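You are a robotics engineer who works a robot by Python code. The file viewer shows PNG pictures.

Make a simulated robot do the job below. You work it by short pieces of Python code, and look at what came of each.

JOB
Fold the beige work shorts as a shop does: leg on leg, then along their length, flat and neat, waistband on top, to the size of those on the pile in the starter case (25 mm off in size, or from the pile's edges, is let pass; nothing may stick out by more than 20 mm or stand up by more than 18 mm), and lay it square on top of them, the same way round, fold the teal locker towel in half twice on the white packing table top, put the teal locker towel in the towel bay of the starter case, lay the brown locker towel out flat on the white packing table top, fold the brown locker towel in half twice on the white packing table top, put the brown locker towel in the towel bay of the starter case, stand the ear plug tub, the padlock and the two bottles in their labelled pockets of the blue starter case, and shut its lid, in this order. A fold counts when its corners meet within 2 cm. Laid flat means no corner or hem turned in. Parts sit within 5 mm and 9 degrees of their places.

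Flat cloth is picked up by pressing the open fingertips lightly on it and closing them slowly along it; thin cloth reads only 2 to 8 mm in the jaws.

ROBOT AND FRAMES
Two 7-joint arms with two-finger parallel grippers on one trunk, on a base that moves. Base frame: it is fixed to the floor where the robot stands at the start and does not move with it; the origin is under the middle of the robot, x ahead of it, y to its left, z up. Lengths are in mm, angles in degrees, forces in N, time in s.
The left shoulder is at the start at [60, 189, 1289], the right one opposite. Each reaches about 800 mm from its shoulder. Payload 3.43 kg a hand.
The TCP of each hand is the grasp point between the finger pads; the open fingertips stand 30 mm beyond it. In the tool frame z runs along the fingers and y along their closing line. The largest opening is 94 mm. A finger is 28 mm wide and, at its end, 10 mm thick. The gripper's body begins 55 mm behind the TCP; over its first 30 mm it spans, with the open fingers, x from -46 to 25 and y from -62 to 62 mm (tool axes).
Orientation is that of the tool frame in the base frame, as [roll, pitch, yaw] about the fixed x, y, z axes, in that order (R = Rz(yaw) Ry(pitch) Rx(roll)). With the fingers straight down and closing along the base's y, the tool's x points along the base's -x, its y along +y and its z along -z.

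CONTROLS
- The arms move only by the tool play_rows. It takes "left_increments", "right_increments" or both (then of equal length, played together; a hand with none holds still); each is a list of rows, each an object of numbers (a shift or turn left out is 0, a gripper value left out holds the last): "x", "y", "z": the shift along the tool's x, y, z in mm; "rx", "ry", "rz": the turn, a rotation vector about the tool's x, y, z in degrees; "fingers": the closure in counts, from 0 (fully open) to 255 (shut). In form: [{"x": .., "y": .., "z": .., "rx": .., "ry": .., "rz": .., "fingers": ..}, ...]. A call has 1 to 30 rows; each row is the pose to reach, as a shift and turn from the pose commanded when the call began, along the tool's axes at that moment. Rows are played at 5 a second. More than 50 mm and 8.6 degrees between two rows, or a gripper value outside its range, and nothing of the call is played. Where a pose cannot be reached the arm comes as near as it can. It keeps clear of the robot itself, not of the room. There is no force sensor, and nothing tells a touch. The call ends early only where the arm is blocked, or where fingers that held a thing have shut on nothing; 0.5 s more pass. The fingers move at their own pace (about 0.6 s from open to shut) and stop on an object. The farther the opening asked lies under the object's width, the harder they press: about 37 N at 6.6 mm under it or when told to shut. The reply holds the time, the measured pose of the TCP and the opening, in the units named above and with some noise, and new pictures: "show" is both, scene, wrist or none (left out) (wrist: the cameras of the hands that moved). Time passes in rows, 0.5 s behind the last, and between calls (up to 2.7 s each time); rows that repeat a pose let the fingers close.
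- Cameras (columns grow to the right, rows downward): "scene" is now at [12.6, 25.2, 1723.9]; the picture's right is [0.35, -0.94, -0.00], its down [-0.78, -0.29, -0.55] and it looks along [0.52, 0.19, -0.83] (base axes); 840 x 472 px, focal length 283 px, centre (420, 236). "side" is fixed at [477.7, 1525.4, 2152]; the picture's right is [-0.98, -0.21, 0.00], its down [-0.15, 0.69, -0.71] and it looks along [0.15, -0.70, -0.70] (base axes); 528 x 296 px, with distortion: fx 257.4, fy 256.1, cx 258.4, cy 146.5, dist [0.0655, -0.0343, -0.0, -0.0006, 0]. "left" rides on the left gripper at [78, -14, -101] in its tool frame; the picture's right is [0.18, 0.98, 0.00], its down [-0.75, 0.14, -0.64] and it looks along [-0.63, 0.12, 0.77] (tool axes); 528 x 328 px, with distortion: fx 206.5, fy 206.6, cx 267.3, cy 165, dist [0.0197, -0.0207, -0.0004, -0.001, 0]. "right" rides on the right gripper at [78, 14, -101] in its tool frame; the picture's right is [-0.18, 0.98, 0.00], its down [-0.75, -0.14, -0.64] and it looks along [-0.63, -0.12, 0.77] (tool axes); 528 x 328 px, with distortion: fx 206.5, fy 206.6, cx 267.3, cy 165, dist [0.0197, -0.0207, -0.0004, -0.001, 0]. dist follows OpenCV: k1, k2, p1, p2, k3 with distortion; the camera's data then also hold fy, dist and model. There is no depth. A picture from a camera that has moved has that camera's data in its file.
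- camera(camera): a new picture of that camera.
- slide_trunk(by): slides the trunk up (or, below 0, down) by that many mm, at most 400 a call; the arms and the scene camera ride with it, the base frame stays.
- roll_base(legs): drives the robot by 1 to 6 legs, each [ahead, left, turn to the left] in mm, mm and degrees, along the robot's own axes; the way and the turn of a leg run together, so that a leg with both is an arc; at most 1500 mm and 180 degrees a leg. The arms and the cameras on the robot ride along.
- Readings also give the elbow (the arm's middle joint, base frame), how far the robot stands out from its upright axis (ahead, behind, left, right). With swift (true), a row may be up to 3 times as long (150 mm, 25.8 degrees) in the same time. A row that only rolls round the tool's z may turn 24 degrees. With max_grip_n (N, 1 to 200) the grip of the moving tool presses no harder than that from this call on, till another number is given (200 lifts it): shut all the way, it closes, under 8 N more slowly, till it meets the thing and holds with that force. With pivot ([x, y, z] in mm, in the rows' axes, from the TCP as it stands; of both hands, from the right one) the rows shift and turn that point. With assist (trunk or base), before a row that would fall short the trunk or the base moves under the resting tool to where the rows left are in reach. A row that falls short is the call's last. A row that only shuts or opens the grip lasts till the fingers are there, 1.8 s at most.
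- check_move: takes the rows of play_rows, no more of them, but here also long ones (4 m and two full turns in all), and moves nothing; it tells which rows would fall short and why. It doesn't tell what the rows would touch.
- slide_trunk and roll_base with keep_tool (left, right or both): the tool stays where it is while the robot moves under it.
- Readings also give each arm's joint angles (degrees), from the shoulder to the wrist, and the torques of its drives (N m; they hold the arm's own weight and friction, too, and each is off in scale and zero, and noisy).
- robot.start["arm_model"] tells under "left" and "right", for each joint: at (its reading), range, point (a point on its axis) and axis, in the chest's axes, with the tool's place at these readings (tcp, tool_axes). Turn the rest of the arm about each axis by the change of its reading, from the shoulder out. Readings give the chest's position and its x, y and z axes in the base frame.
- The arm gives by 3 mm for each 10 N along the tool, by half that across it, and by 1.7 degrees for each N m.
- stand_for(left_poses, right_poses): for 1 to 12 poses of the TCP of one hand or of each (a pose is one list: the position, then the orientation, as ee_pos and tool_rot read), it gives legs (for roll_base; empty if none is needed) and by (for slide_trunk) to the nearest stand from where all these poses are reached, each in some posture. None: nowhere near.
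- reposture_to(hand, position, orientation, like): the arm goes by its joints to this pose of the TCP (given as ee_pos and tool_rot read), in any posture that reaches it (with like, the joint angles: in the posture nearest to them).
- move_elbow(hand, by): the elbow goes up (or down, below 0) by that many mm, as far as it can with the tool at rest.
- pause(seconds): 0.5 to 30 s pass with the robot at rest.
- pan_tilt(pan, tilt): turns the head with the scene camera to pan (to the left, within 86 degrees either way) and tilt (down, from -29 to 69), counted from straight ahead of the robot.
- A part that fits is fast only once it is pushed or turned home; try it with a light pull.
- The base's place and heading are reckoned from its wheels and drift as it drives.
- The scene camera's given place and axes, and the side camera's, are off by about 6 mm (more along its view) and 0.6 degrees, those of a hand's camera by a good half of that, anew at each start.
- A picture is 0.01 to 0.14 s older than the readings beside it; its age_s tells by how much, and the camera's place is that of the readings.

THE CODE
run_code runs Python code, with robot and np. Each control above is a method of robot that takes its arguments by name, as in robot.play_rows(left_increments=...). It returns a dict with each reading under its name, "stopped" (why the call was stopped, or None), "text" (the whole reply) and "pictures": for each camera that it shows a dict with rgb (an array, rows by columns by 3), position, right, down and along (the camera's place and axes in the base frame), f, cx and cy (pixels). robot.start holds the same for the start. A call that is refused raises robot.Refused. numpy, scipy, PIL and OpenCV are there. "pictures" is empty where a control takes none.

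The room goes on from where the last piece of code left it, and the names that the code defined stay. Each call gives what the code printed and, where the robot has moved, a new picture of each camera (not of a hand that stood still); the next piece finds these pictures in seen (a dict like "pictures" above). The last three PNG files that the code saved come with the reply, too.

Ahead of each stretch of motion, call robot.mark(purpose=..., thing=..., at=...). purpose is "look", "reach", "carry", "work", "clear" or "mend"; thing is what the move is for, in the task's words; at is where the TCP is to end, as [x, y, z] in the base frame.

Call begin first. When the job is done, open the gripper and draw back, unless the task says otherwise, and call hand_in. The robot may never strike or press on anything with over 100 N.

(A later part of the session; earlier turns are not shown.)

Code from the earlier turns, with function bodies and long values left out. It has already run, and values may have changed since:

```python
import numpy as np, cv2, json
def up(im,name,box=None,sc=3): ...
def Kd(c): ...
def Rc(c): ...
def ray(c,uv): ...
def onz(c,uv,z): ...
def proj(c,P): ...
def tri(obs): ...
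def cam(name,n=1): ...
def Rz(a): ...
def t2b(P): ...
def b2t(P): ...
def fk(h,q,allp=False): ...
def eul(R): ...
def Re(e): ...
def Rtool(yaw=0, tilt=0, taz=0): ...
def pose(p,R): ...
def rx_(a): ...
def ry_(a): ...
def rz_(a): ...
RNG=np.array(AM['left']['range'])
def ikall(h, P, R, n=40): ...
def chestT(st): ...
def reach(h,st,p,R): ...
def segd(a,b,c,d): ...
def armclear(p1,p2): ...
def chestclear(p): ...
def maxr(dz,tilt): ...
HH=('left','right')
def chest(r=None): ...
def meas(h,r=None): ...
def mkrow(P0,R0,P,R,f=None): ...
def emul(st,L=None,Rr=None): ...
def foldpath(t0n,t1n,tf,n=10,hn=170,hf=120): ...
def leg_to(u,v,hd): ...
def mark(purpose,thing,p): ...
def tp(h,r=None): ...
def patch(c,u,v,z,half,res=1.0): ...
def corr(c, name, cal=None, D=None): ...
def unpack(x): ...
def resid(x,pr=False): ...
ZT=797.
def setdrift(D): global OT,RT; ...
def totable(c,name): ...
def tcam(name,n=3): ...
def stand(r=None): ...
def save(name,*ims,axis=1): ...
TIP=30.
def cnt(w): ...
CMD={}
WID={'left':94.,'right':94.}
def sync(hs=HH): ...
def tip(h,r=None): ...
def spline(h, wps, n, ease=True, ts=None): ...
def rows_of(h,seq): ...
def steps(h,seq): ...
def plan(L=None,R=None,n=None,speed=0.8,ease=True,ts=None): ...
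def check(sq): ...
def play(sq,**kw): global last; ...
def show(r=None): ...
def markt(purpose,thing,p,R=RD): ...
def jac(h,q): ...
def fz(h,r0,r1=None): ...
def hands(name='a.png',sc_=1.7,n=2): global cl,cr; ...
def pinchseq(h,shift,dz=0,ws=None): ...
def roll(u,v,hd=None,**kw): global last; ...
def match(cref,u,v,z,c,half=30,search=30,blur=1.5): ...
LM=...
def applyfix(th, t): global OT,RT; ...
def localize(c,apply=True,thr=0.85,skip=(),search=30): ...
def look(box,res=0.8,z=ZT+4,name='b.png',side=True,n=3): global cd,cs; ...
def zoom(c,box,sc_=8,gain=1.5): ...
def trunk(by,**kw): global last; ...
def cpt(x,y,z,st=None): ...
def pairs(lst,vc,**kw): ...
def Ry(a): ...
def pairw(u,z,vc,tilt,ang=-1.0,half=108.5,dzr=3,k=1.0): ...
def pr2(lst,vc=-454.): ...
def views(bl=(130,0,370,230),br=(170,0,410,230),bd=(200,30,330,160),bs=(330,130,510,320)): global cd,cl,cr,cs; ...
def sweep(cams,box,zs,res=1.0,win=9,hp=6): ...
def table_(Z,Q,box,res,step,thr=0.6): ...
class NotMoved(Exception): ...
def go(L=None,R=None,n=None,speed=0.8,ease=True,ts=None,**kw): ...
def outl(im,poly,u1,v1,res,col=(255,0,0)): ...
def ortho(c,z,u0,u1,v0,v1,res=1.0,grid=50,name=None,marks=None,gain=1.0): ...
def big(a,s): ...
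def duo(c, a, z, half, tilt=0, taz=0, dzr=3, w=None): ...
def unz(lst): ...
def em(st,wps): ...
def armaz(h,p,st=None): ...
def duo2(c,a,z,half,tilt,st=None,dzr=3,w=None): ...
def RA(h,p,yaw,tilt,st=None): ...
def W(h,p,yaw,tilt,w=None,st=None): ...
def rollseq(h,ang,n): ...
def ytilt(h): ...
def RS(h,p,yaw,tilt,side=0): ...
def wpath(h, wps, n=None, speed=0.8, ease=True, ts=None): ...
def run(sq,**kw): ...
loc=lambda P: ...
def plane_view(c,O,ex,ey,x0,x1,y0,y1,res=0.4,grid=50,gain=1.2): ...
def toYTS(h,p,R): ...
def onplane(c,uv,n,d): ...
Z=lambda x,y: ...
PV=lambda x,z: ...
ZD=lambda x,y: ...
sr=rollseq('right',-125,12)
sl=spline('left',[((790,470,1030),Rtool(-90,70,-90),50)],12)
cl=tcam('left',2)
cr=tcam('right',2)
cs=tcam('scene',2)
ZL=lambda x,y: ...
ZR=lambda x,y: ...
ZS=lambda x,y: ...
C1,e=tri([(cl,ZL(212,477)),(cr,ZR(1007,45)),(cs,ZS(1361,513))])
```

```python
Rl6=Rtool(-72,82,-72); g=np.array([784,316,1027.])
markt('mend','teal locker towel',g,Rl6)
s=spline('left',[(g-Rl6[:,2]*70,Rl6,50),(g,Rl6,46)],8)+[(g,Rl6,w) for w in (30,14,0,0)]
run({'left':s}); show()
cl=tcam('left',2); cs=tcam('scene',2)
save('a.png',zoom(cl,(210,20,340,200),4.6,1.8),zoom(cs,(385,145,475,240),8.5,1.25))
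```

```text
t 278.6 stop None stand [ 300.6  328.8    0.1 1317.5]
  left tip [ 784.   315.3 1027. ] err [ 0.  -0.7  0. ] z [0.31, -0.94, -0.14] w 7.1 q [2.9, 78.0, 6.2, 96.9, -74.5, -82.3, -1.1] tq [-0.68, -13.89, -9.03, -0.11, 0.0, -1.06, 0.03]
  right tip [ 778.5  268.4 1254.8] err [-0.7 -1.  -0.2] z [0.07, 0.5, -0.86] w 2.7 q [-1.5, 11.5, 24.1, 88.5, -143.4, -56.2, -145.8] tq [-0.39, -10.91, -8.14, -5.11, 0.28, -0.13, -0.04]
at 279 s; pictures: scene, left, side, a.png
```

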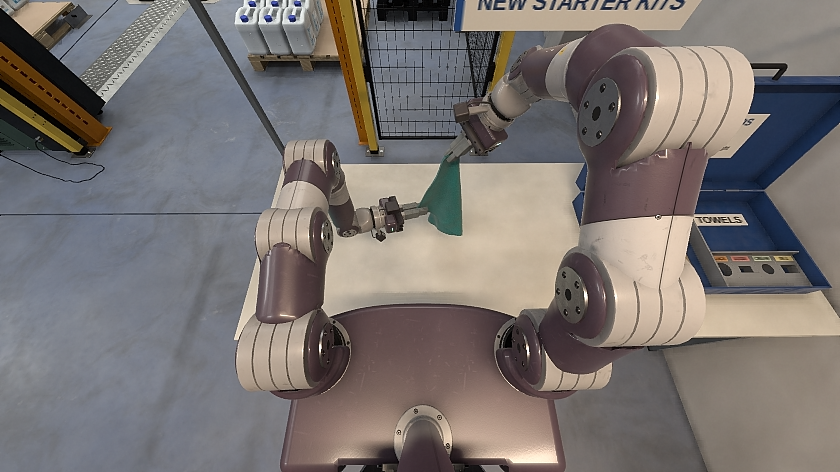

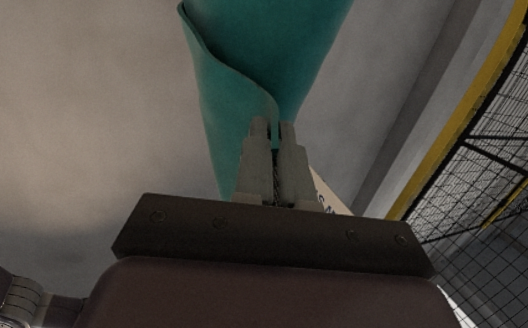

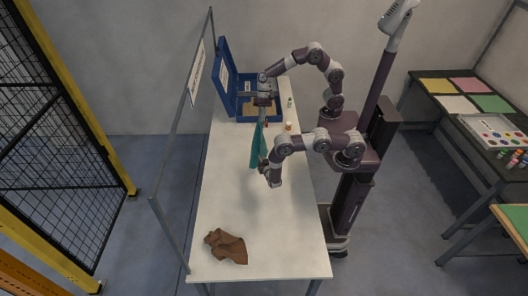

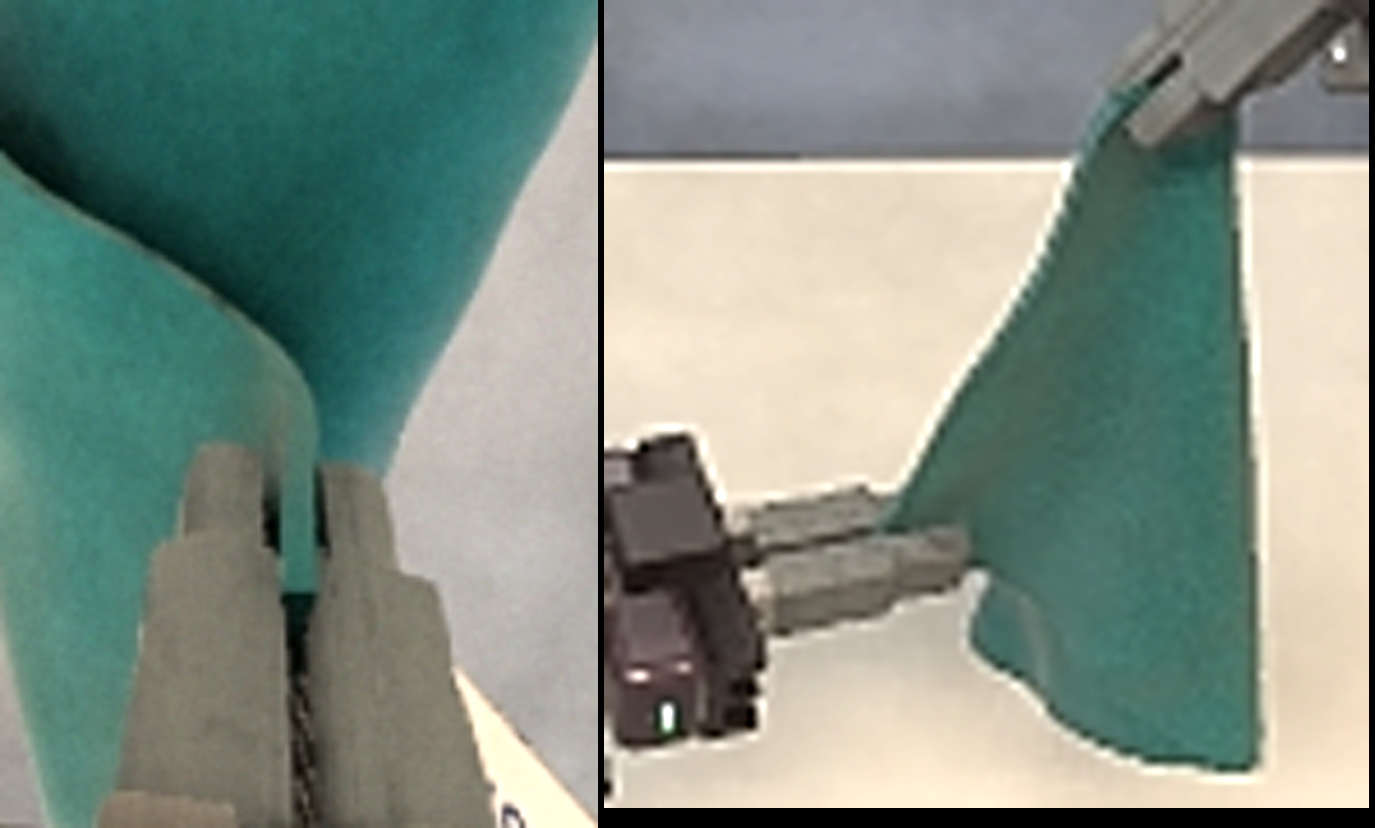

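```python
def pairL(u,z,tl,ll=33,lr=50,vc=315,half=111):
    return (np.array([u,vc+half,z]),Ry(-tl)@Rtool(-90,ll,-90),None),(np.array([u,vc-half,z+6]),Ry(-tl)@Rtool(-90,lr,90),None)
e0=pairL(950,1172,24)
Lw=[((830,400,1075),Ry(-8)@Rtool(-82,62,-82),None),e0[0]]
Rw=[((840,245,1222),Ry(-12)@Rtool(-72,40,90),None),e0[1]]
sq1=plan(Lw,Rw,n=13,ts=[0.5,1]); print([steps(h,sq1[h]) for h in HH],[round(np.linalg.norm(a[0]-b[0])) for a,b in zip(sq1['left'],sq1['right'])]); print(check(sq1))
def chain(sq):
    old=(dict(CMD),dict(WID))
    for h,x in sq.items(): CMD[h]=(x[-1][0],x[-1][1]); WID[h]=x[-1][2]
    return old
def unchain(old): CMD.update(old[0]); WID.update(old[1])
def cat(*sqs): return {h:sum([s[h] for s in sqs],[]) for h in sqs[0]}
for ue in (560,590):
    o=chain(sq1)
    L,R_=unz([pairL(905,1122,22),pairL(800,1015,22,32,48),pairL(700,915,22,31,46),pairL(ue+55,838,24,30,45),pairL(ue,814,25,30,44)])
    sq2=plan(L,R_,n=20); unchain(o); print(ue,check(cat(sq1,sq2)))
```

```text
[np.float64(0.7401836663022823), np.float64(0.4427149363458957)] [231, 228, 225, 222, 219, 216, 212, 210, 209, 211, 214, 218, 222]
every row is in reach
560 right hand would fall short: row 22, 23, 24, 25, 26, 27, 28, 29, 30 (row 22: joint 3, 7 at its end (1 is at the shoulder); short by 21.0 mm and 0.0 degrees; another posture of the arm reaches the last pose; with assist the robot looks for a place from which the rows are in reach)
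590 right hand would fall short: row 22, 23, 24, 25, 26, 27, 28, 29, 30 (row 22: joint 3, 7 at its end (1 is at the shoulder); short by 11.0 mm and 0.0 degrees; another posture of the arm reaches the last pose; with assist the robot looks for a place from which the rows are in reach)
at 279 s; pictures: scene, side
```

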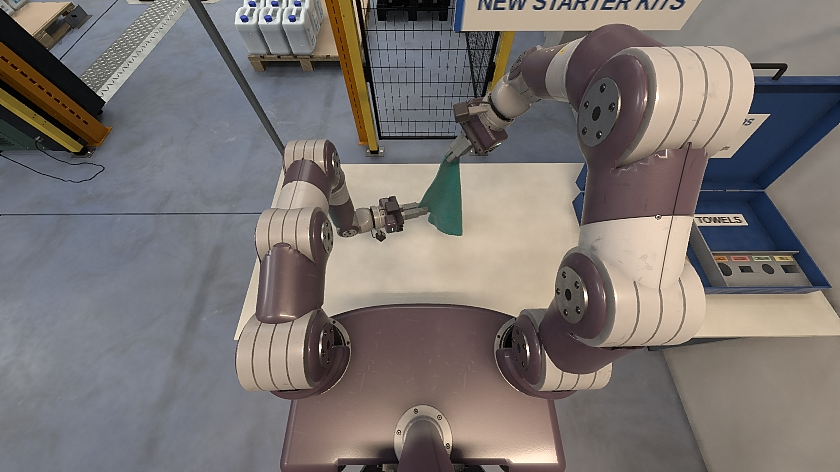

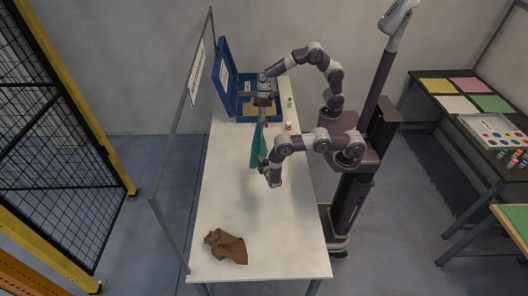

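```python
def pairL(u,z,tl,ll=33,lr=50,vc=315,half=111,ro=0):
    return (np.array([u,vc+half,z]),Ry(-tl)@Rtool(-90,ll,-90),None),(np.array([u,vc-half,z+6]),Ry(-tl)@Rtool(-90,lr,90)@Rz(ro),None)
for vc,ro,tl in ((380,0,15),(380,15,20),(400,20,22),(350,25,22)):
  e0=pairL(950,1172,24,vc=vc)
  Lw=[((830,430,1075),Ry(-8)@Rtool(-82,62,-82),None),e0[0]]
  Rw=[((840,275,1222),Ry(-12)@Rtool(-72,40,90),None),e0[1]]
  sq1=plan(Lw,Rw,n=13,ts=[0.5,1])
  for ue in (570,):
    o=chain(sq1)
    L,R_=unz([pairL(905,1122,22,vc=vc),pairL(800,1015,tl,32,48,vc,ro=ro*0.4),pairL(700,915,tl,31,46,vc,ro=ro*0.7),pairL(ue+55,838,tl,30,45,vc,ro=ro),pairL(ue,814,tl,30,44,vc,ro=ro)])
    sq2=plan(L,R_,n=20); unchain(o); print(vc,ro,tl,ue,check(cat(sq1,sq2))[:300])
```

```text
380 0 15 570 right hand would fall short: row 24, 25, 26, 27, 28, 29, 30 (row 24: joint 3, 7 at its end (1 is at the shoulder); short by 29.0 mm and 1.0 degrees; another posture of the arm reaches the last pose; with assist the robot looks for a place from which the rows are in reach)
380 15 20 570 right hand would fall short: row 24, 25, 26, 27, 28, 29, 30 (row 24: joint 3, 7 at its end (1 is at the shoulder); short by 33.0 mm and 1.0 degrees; another posture of the arm reaches the last pose; with assist the robot looks for a place from which the rows are in reach)
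400 20 22 570 right hand would fall short: row 23, 24, 25, 26, 27, 28, 29, 30 (row 23: joint 3, 7 at its end (1 is at the shoulder); short by 11.0 mm and 0.0 degrees; another posture of the arm reaches the last pose; with assist the robot looks for a place from which the rows are in reach)
350 25 22 570 right hand would fall short: row 24, 25, 26, 27, 28, 29, 30 (row 24: joint 3, 7 at its end (1 is at the shoulder); short by 12.0 mm and 1.0 degrees; another posture of the arm reaches the last pose; with assist the robot looks for a place from which the rows are in reach)
at 279 s; pictures: scene, side
```

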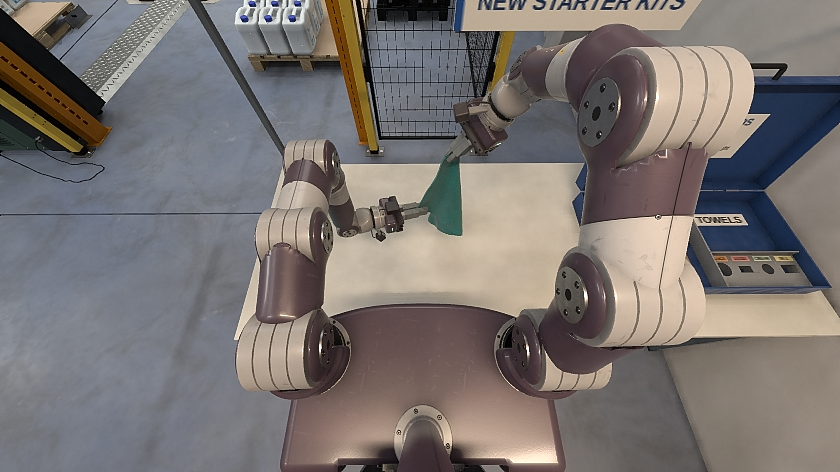

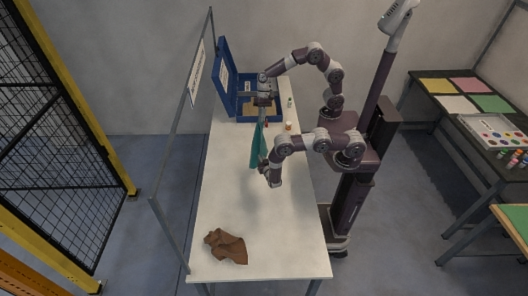

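```python
def qs(h,p,R,st=None,br=-1):
    st=stand() if st is None else st; Rs,o=chestT(st)
    global RNG
    R0=RNG.copy(); RNG=RNG.copy(); RNG[6]=[-181,181]
    sol=ikall(h,Rs.T@(np.array(p)-R[:,2]*TIP-o),Rs.T@R,60); RNG=R0
    sol=[s[0] for s in sol if np.sign(s[0][5])==br]
    return [np.round(sol[i]).astype(int).tolist() for i in (0,len(sol)//2,-1)] if sol else None
for u,z in ((950,1172),(800,1015),(700,915),(570,814)):
    w=pairL(u,z,20,30,45,380)[1]; print(u,z,qs('right',w[0],w[1]))
for lr in (30,20):
    w=pairL(570,814,20,30,lr,380)[1]; print(lr,qs('right',w[0],w[1]))
```

```text
950 1172 [[4, 47, 34, 36, -125, -62, -128], [4, 58, 2, 63, -122, -59, -135], [4, 70, -22, 75, -122, -58, -135]]
800 1015 [[6, 23, 89, 31, -110, -51, -158], [6, 49, 26, 90, -90, -47, 173], [6, 73, -21, 116, -87, -47, 168]]
700 915 [[7, 32, 93, 42, -90, -47, 170], [7, 61, 33, 95, -71, -51, 141], [7, 90, -24, 127, -67, -52, 135]]
570 814 [[14, 58, 91, 44, -74, -51, 136], [14, 88, 31, 96, -60, -59, 112], [14, 114, -20, 125, -58, -62, 108]]
30 [[-5, 49, 90, 60, -39, -49, 123], [-5, 55, 79, 70, -37, -53, 119], [-5, 61, 69, 78, -35, -56, 116]]
20 [[-20, 44, 92, 63, -18, -45, 122], [-20, 55, 72, 80, -15, -53, 118], [-20, 64, 58, 91, -15, -59, 117]]
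at 279 s; pictures: none, as the robot has not moved
```

```python
def pairA(u,z,yr,tlL=0,tlR=0,ll=28,lr=35,vc=350,half=111,yl=-85):
    return (np.array([u,vc+half,z]),Ry(-tlL)@Rtool(yl,ll,-90),None),(np.array([u,vc-half,z+3]),Ry(-tlR)@Rtool(yr,lr,90),None)
for u0,yr,ue in ((575,190,880),(575,175,900),(590,180,920)):
    e0=pairA(u0,1165,yr+15,0,0,35,35)
    Lw=[((700,430,1075),Rtool(-82,60,-85),None),e0[0]]
    Rw=[((700,255,1218),Rtool(255,32,90),None),e0[1]]
    sq1=plan(Lw,Rw,n=17,ts=[0.5,1]); o=chain(sq1)
    D=ue-u0
    L,R_=unz([pairA(u0+0.14*D,1120,yr+10),pairA(u0+0.42*D,1020,yr+5),pairA(u0+0.68*D,920,yr,0,3),pairA(u0+0.88*D,845,yr,2,6),pairA(ue,812,yr,4,8)])
    sq2=plan(L,R_,n=20); unchain(o); print(u0,yr,ue,[round(steps(h,sq1[h]),2) for h in HH],check(sq1)[:250],'|',check(cat(sq1,sq2))[:420])
```

```text
575 190 880 [np.float64(0.44), np.float64(0.91)] every row is in reach | every row is in reach
575 175 900 [np.float64(0.44), np.float64(1.12)] every row is in reach | left hand would fall short: row 30 (row 30: the arm is stretched; short by 9.0 mm and 0.0 degrees; the last pose is in reach with the trunk moved by -150.0 mm; with assist the robot looks for a place from which the rows are in reach)
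right hand would fall short: row 30 (row 30: the arm is stretched; short by 5.0 mm and 0.0 degrees; the last pose is in reach with the trunk moved by -100.0 mm; with assist the robot loo
590 180 920 [np.float64(0.44), np.float64(1.04)] every row is in reach | left hand would fall short: row 29, 30 (row 29: the arm is stretched; short by 16.0 mm and 1.0 degrees; the last pose is in reach with the trunk moved by -200.0 mm; with assist the robot looks for a place from which the rows are in reach)
right hand would fall short: row 29, 30 (row 29: the arm is stretched; short by 10.0 mm and 0.0 degrees; the last pose is in reach with the trunk moved by -50.0 mm; with assist the
at 279 s; pictures: scene, side
```

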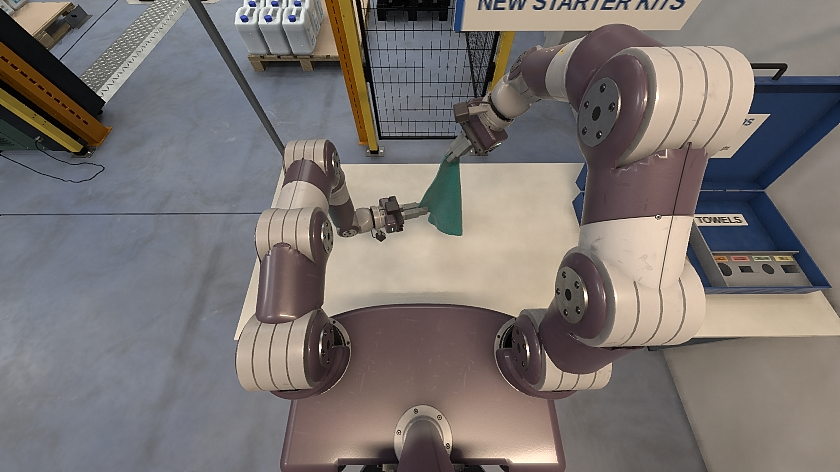

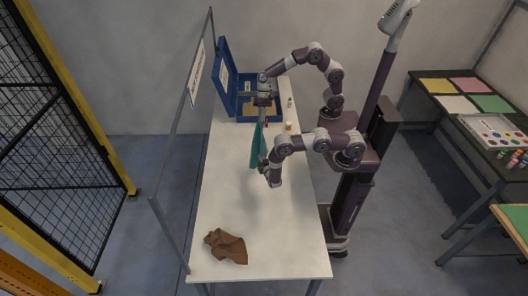

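```python
e0=pairA(555,1168,205,0,0,35,35)
Lw=[((700,430,1075),Rtool(-82,60,-85),None),e0[0]]
Rw=[((700,255,1218),Rtool(255,32,90),None),e0[1]]
sq1=plan(Lw,Rw,n=18,ts=[0.5,1]); print([round(np.linalg.norm(a[0]-b[0])) for a,b in zip(sq1['left'],sq1['right'])])
markt('mend','teal locker towel',e0[0][0],e0[0][1])
run(sq1); show()
cs=tcam('scene',2); cd=tcam('side',4)
save('b.png',zoom(cs,(340,190,500,320),6,1.25),zoom(cd,(255,125,330,195),11,1.5))
```

```text
[232, 230, 229, 228, 228, 228, 228, 228, 226, 224, 222, 220, 220, 219, 220, 220, 221, 222]
t 282.7 stop None stand [ 300.6  328.8    0.1 1315.4]
  left tip [ 552.9  459.7 1167.5] err [-2.1 -1.3 -0.5] z [0.0, -0.57, -0.82] w 7.5 q [21.6, 5.8, 12.8, 146.4, -127.9, -42.5, 25.9] tq [0.07, -4.86, -8.24, -1.8, 0.04, -0.03, 0.03]
  right tip [ 553.1  238.7 1171. ] err [-1.9 -0.3  0. ] z [-0.0, 0.58, -0.82] w 2.7 q [11.6, -7.3, 29.6, 138.3, -124.1, -43.2, -86.5] tq [-0.58, -3.74, -5.09, -3.36, -0.31, 0.37, 0.12]
at 284 s; pictures: scene, right, left, side, b.png
```

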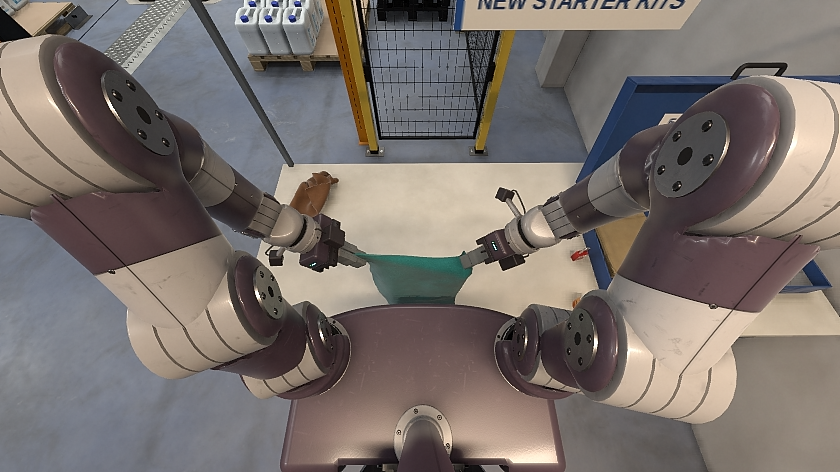

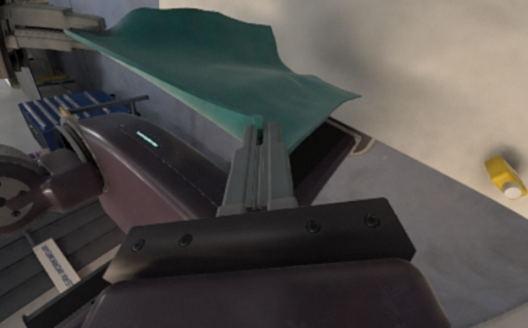

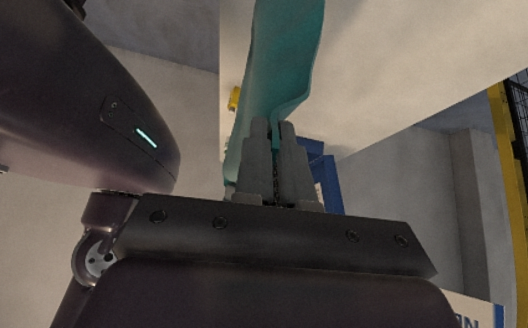

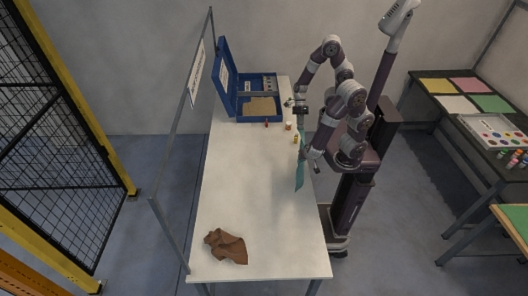

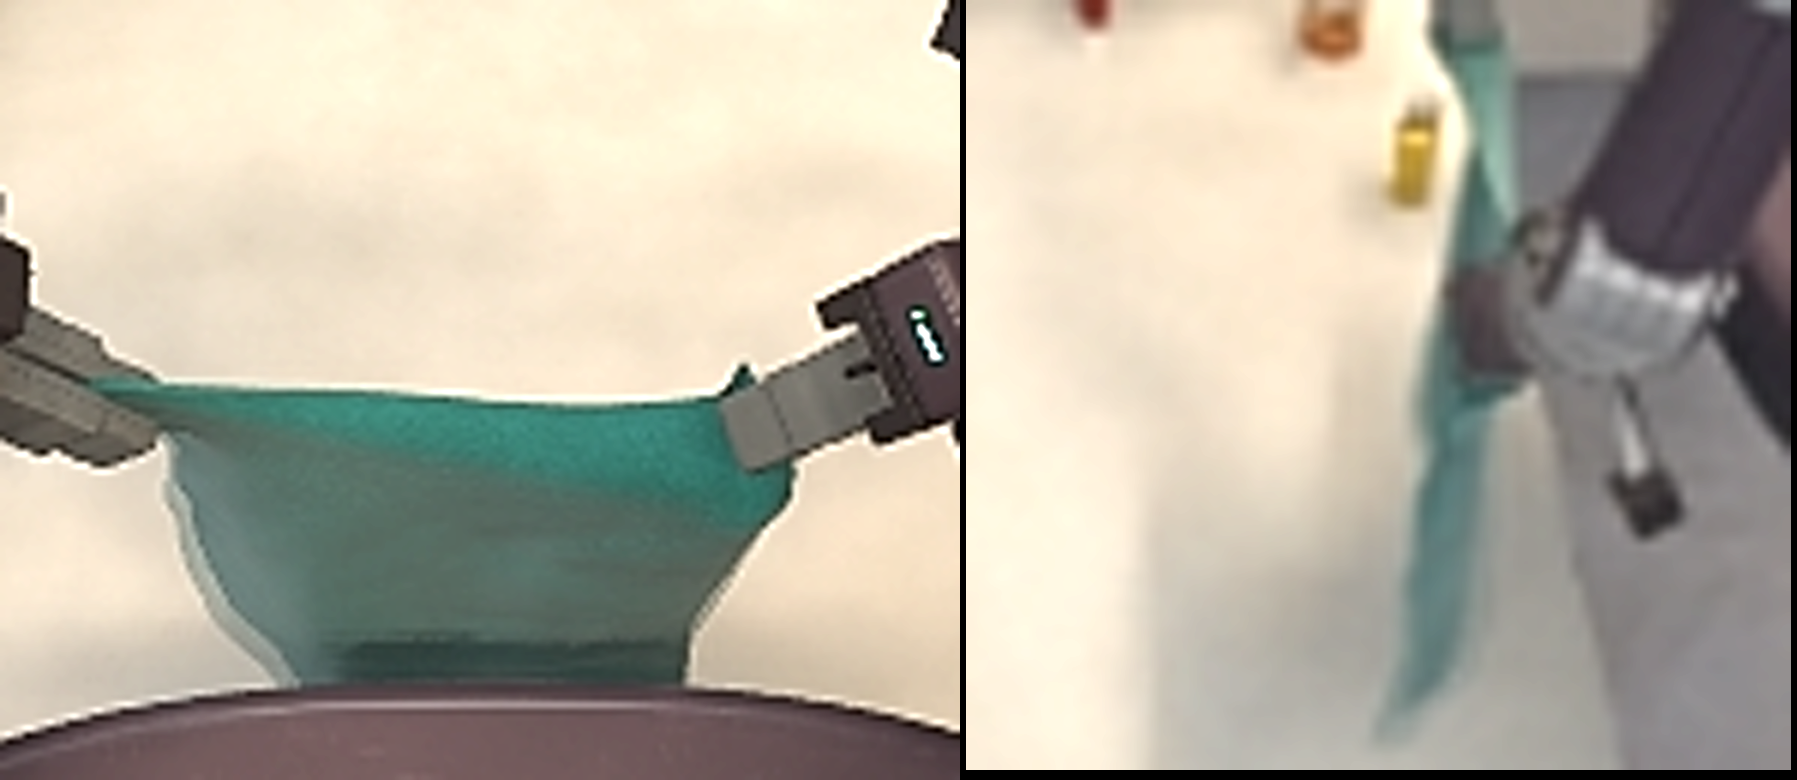

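```python
L,R_=unz([pairA(605,1135,205,0,0,33,35),pairA(690,1065,205,0,0,30,35),pairA(780,980,205,0,0,28,35),pairA(860,900,205,0,2,28,35)])
sq=plan(L,R_,n=15)
markt('mend','teal locker towel',[965,461,812],L[-1][1])
run(sq); show()
look((480,1000,150,560),0.6)
```

```text
t 287.6 stop None stand [ 300.6  328.8    0.1 1315.2]
  left tip [858.9 461.  899.7] err [-1.1 -0.  -0.3] z [-0.01, -0.47, -0.88] w 7.1 q [6.0, 83.2, 0.6, 63.2, -138.4, -44.6, 55.9] tq [1.43, -17.34, -12.54, -2.62, 0.14, 0.03, 0.0]
  right tip [859.7 238.8 903.6] err [-0.3 -0.2  0.6] z [0.03, 0.58, -0.82] w 2.7 q [4.5, 77.9, 15.3, 53.8, -128.4, -47.4, -70.9] tq [0.24, -14.98, -7.3, -4.25, -0.08, 0.07, 0.06]
at 288 s; pictures: scene, right, left, side, b.png
```

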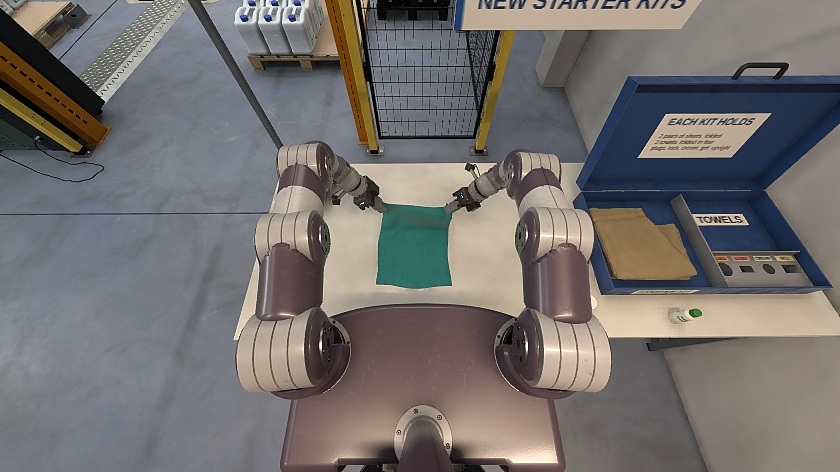

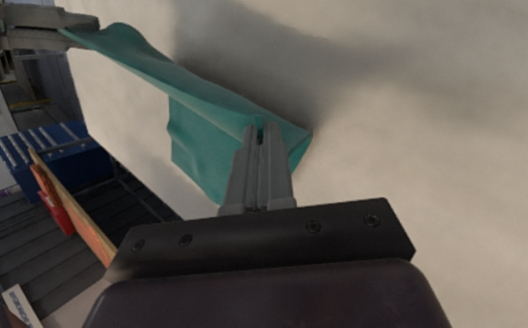

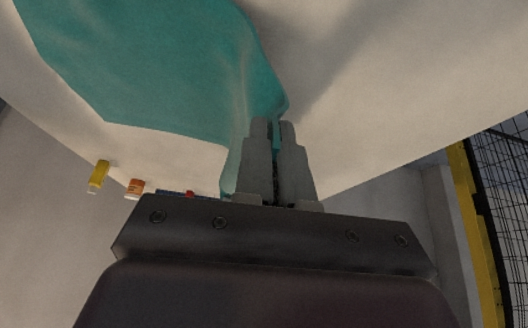

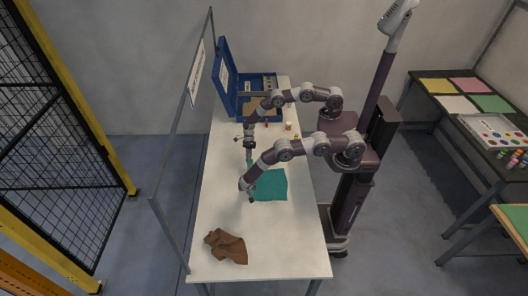

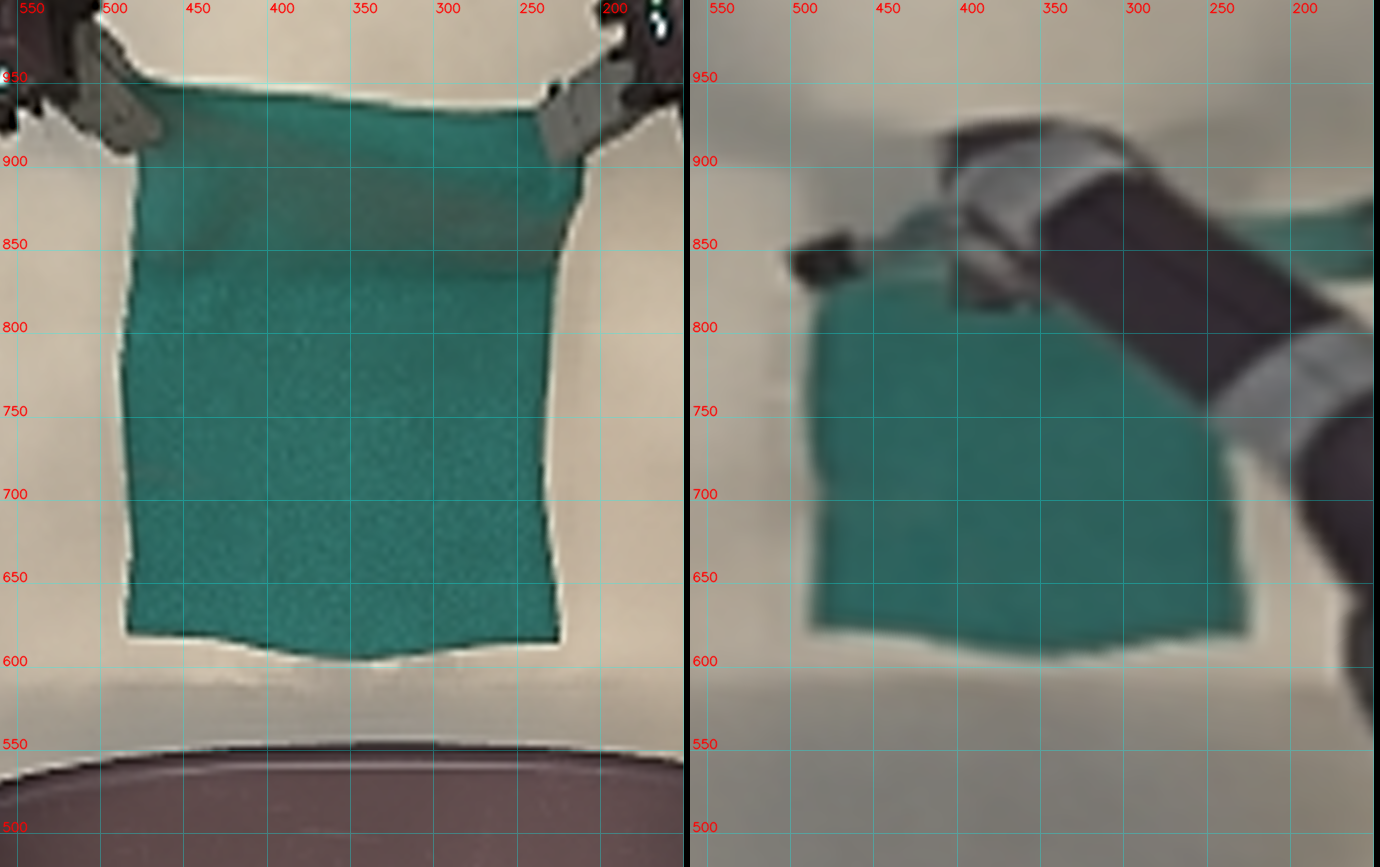

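```python
L,R_=unz([pairA(905,858,205,-6,0,26,33),pairA(945,824,205,-12,0,24,31),pairA(972,810,205,-18,0,22,30)])
st2=[425,328.8,0.1,1234]
print(emul(st2,[(CMD['left'][0]-CMD['left'][1][:,2]*TIP,CMD['left'][1])]+[(w[0]-w[1][:,2]*TIP,w[1]) for w in L],[(CMD['right'][0]-CMD['right'][1][:,2]*TIP,CMD['right'][1])]+[(w[0]-w[1][:,2]*TIP,w[1]) for w in R_])['text'])
st2=[425,328.8,0.1,1315]
print(emul(st2,[(CMD['left'][0]-CMD['left'][1][:,2]*TIP,CMD['left'][1])]+[(w[0]-w[1][:,2]*TIP,w[1]) for w in L],[(CMD['right'][0]-CMD['right'][1][:,2]*TIP,CMD['right'][1])]+[(w[0]-w[1][:,2]*TIP,w[1]) for w in R_])['text'])
```

```text
left hand would fall short: row 4 (row 4: the arm is stretched; short by 5.0 mm and 1.0 degrees; the last pose is in reach with the trunk moved by -50.0 mm; with assist the robot looks for a place from which the rows are in reach)
left hand would fall short: row 4 (row 4: the arm is stretched; short by 26.0 mm and 5.0 degrees; the last pose is in reach with the trunk moved by -100.0 mm; with assist the robot looks for a place from which the rows are in reach)
at 288 s; pictures: scene, side
```

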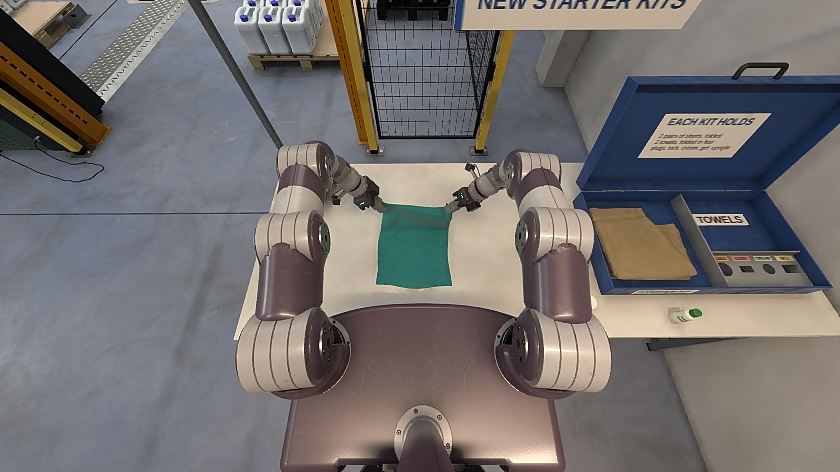

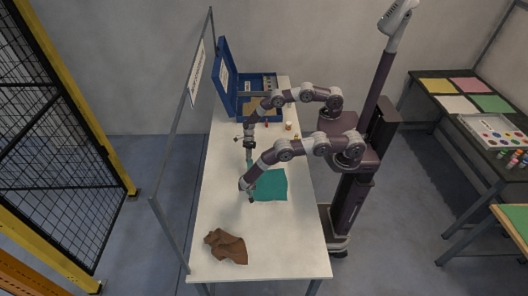

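```python
trunk(-90,keep_tool='both'); roll(430,328.8,0.1,keep_tool='both'); show()
pl=CMD['left'][0]; 
L,R_=unz([pairA(905,858,205,-5,0,26,33),pairA(945,825,205,-10,0,24,31),pairA(970,811,205,-15,0,22,30)])
go(L,R_,n=7); show()
cs=localize(tcam('scene',4))
look((560,1050,150,560),0.6); hands()
```

```text
t 293.1 stop None stand [ 433.5  332.     0.1 1311.2]
  left tip [859.2 461.6 901.5] err [0. 0. 0.] z [-0.0, -0.47, -0.88] w 7.5 q [8.2, 55.6, 32.4, 83.1, -113.4, -30.5, 22.6] tq [0.86, -13.25, -10.1, -1.15, 0.01, -0.05, 0.06]
  right tip [860.  239.8 904.3] err [0. 0. 0.] z [0.03, 0.58, -0.82] w 2.7 q [6.1, 53.6, 40.8, 76.7, -105.3, -36.9, -103.4] tq [0.44, -12.66, -5.92, -2.55, -0.17, -0.03, 0.09]
Traceback (most recent call last):
  File "code131", line 4, in <module>
    go(L,R_,n=7); show()
    ~~^^^^^^^^^^
  File "code49", line 5, in go
    if 'every row is in reach' not in t: raise NotMoved(t)
                                         ^^^^^^^^^^^^^^^^^
NotMoved: left hand would fall short: row 7 (row 7: the arm is stretched; short by 9.0 mm and 1.0 degrees; the last pose is in reach with the trunk moved by -150.0 mm; with assist the robot looks for a place from which the rows are in reach)
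at 293 s; pictures: scene, side
```

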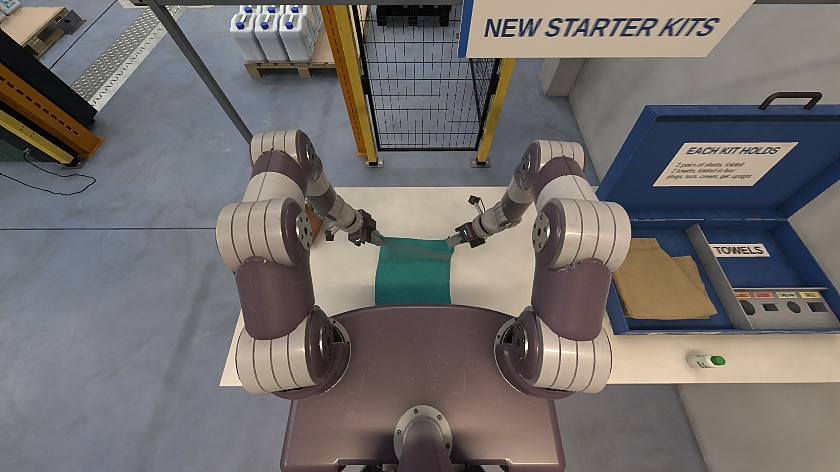

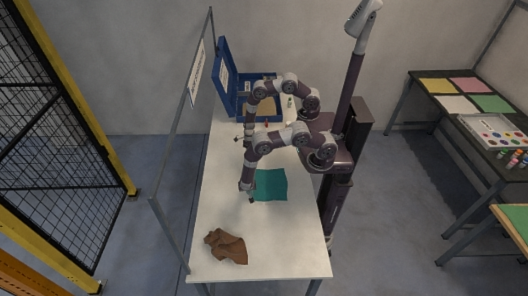

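```python
L,R_=unz([pairA(905,858,205,-4,0,26,33),pairA(945,825,205,-8,0,24,31),pairA(968,811,205,-10,0,22,30)])
go(L,R_,n=7); show()
cs=localize(tcam('scene',4))
look((560,1050,150,560),0.6); hands()
```

```text
t 295.0 stop None stand [ 433.3  332.     0.1 1311.2]
  left tip [968.6 460.9 810.9] err [ 0.6 -0.1 -0.1] z [-0.16, -0.37, -0.91] w 7.1 q [3.2, 105.7, -3.5, 34.7, -154.5, -57.1, 77.1] tq [0.06, -17.4, -11.95, -3.15, 0.11, -0.12, 0.12]
  right tip [967.5 239.7 813.5] err [-0.5  0.7 -0.5] z [-0.0, 0.5, -0.87] w 2.7 q [2.5, 92.0, 12.1, 45.4, -132.5, -42.7, -66.6] tq [-0.6, -16.18, -6.47, -3.21, 0.1, -0.09, 0.04]
fix deg 0.07 [-2.1 -0.4] [('towL 0.91', [-0.3, 0.1]), ('towR 0.98', [0.0, 0.9]), ('tabBL 0.85', [0.9, -1.2]), ('tabFL 0.91', [-1.9, 0.1]), ('shFR 0.99', [-0.9, -9.4]), ('hingeL 0.87', [25.5, 9.6])]
at 295 s; pictures: scene, right, left, side, b.png, a.png
```

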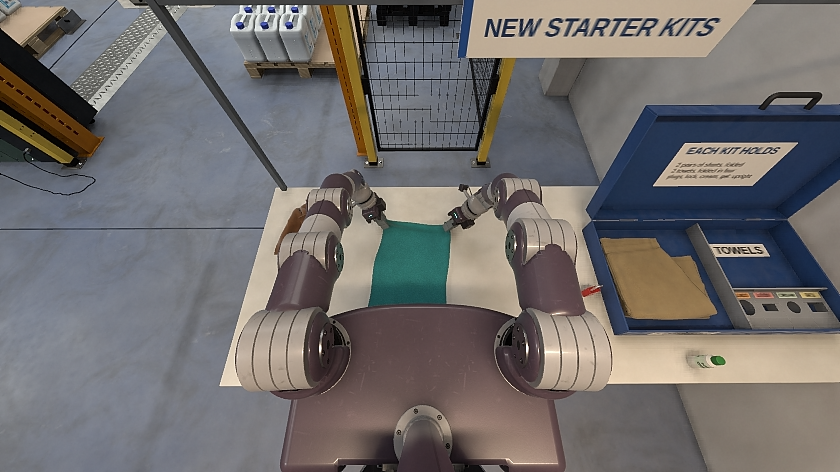

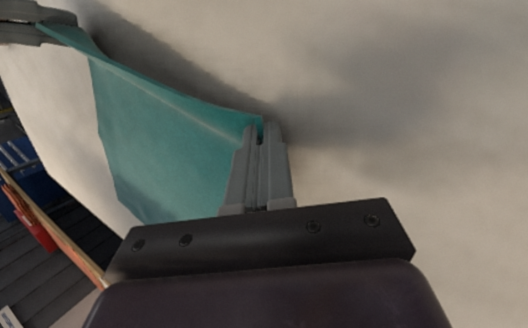

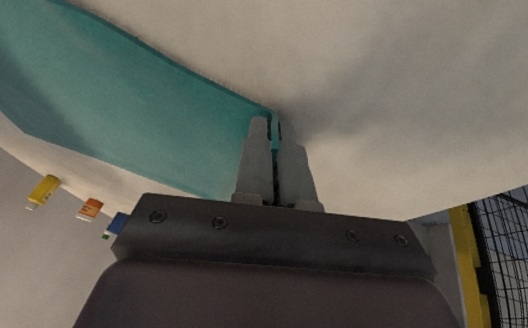

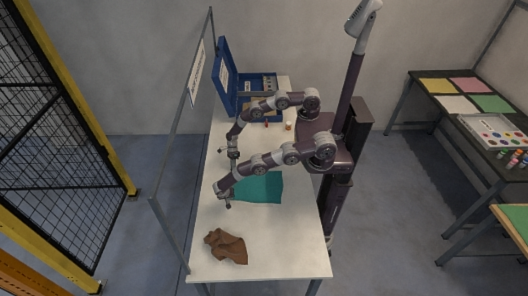

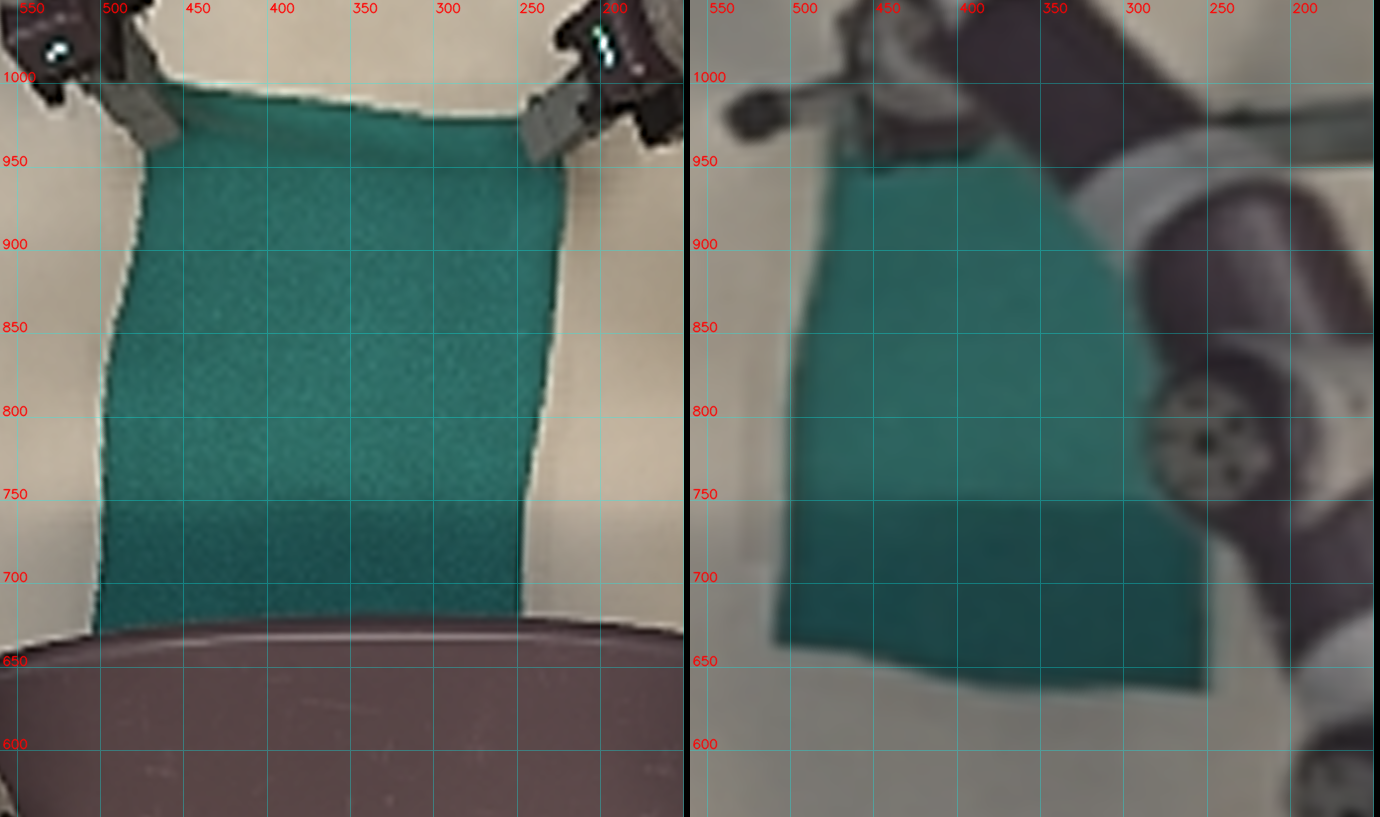

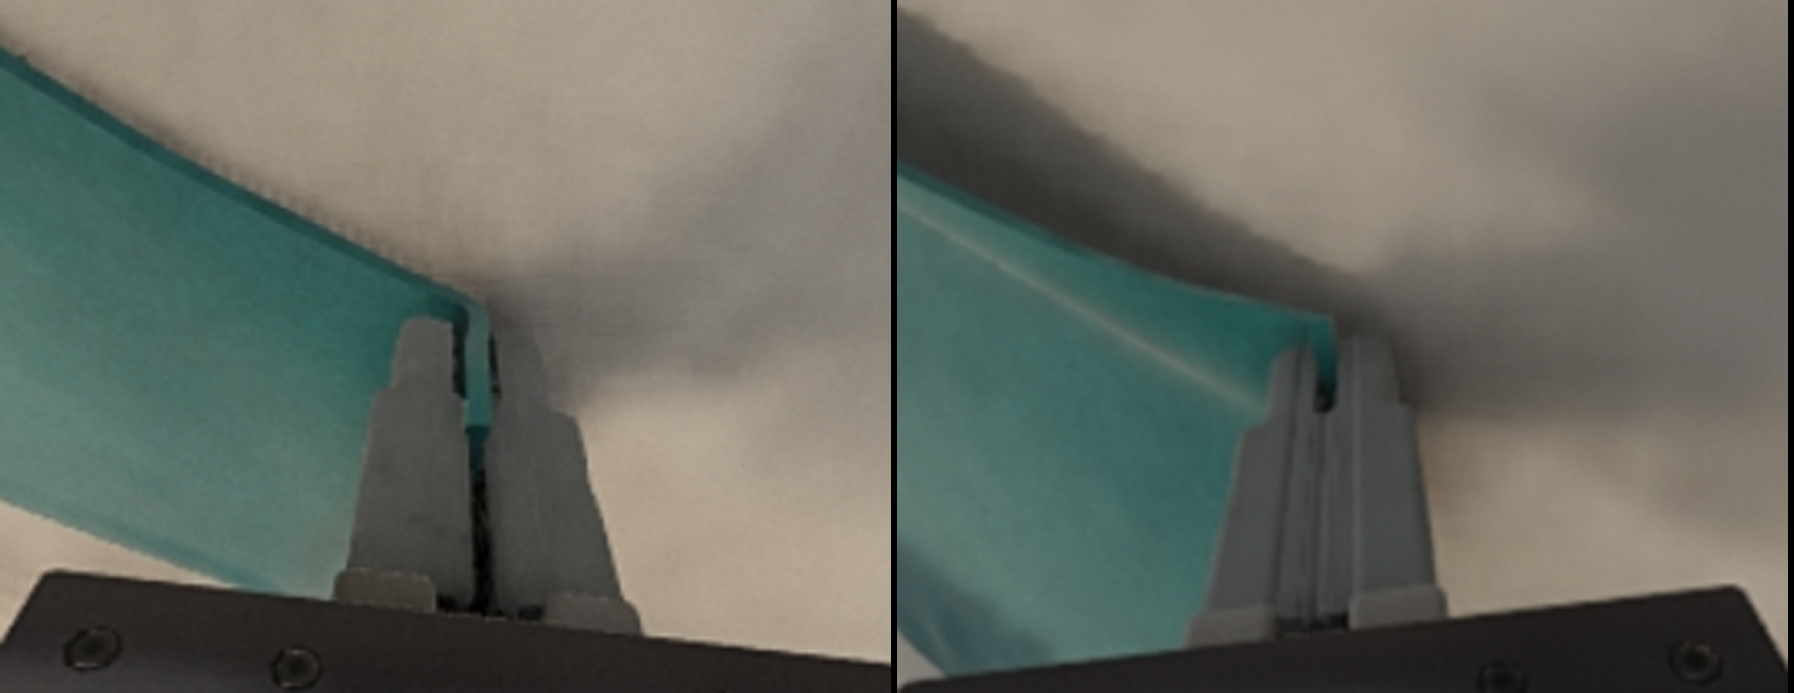

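```python
LM.pop('shFR',None); LM.pop('hingeL',None)
pL,RL=CMD['left']; pR,RR=CMD['right']
markt('clear','teal locker towel',[835,467,835])
s0={'left':[(pL+[2,0,2],RL,28),(pL+[8,5,10],RL,34),(pL+[12,14,32],RL,40)],'right':[(pR+[0,0,2],RR,20),(pR+[3,-6,10],RR,26),(pR+[4,-18,32],RR,34)]}
o=chain(s0)
Lw=[((915,480,880),Rtool(-92,8,-90),46),((836,469,836),RA('left',(836,469,0),-96,3),50)]
Rw=[((915,230,885),Rtool(150,12,60),46),((815,267,840),RA('right',(815,267,0),84,3),50)]
s1=plan(Lw,Rw,speed=0.95,ts=[0.5,1]); unchain(o); print(len(s1['left']),check(cat(s0,s1)))
```

```text
21 every row is in reach
at 295 s; pictures: scene, side
```

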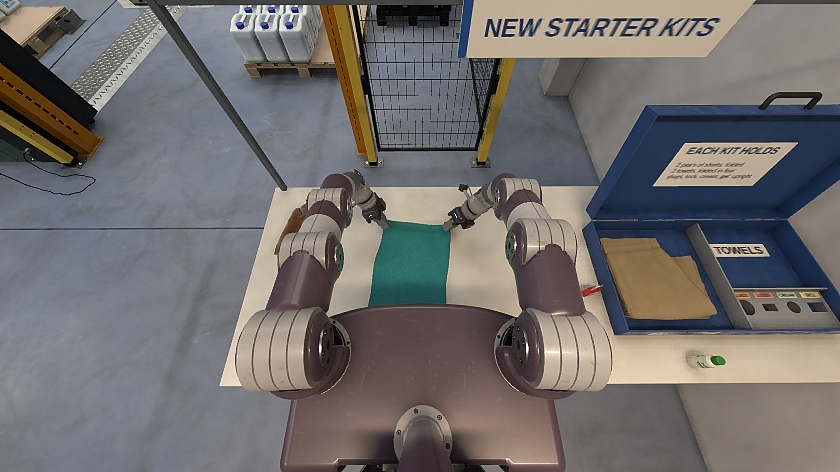

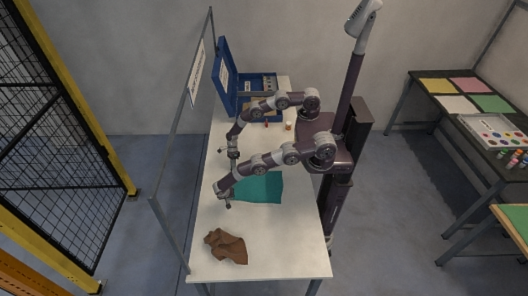

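```python
play(s0); markt('reach','teal locker towel',[836,469,800]); play(s1); show()
cs=tcam('scene',4); cd=tcam('side',6); cl=tcam('left',2); cr=tcam('right',2)
box=(600,1050,190,550)
save('b.png',ortho(cs,ZT+2,*box,0.55,50),ortho(cd,ZT+2,*box,0.55,50))
save('a.png',ortho(cl,ZT+2,*box,0.55,50),ortho(cr,ZT+2,*box,0.55,50))
```

```text
t 301.3 stop None stand [ 431.3  331.6    0.1 1311.2]
  left tip [836.1 469.6 836.1] err [0.1 0.6 0.1] z [0.05, -0.01, -1.0] w 49.0 q [-8.4, 56.5, 42.4, 77.9, -142.0, 0.0, 54.6] tq [-0.54, -12.99, -8.44, -0.66, -0.04, 0.11, -0.04]
  right tip [815.3 267.5 839.8] err [ 0.3  0.5 -0.2] z [0.05, 0.02, -1.0] w 49.6 q [-21.3, 56.1, 41.9, 79.0, -73.0, 0.1, 10.4] tq [-0.13, -12.81, -5.74, -2.05, -0.16, -0.03, -0.01]
at 301 s; pictures: scene, right, left, side, b.png, a.png
```

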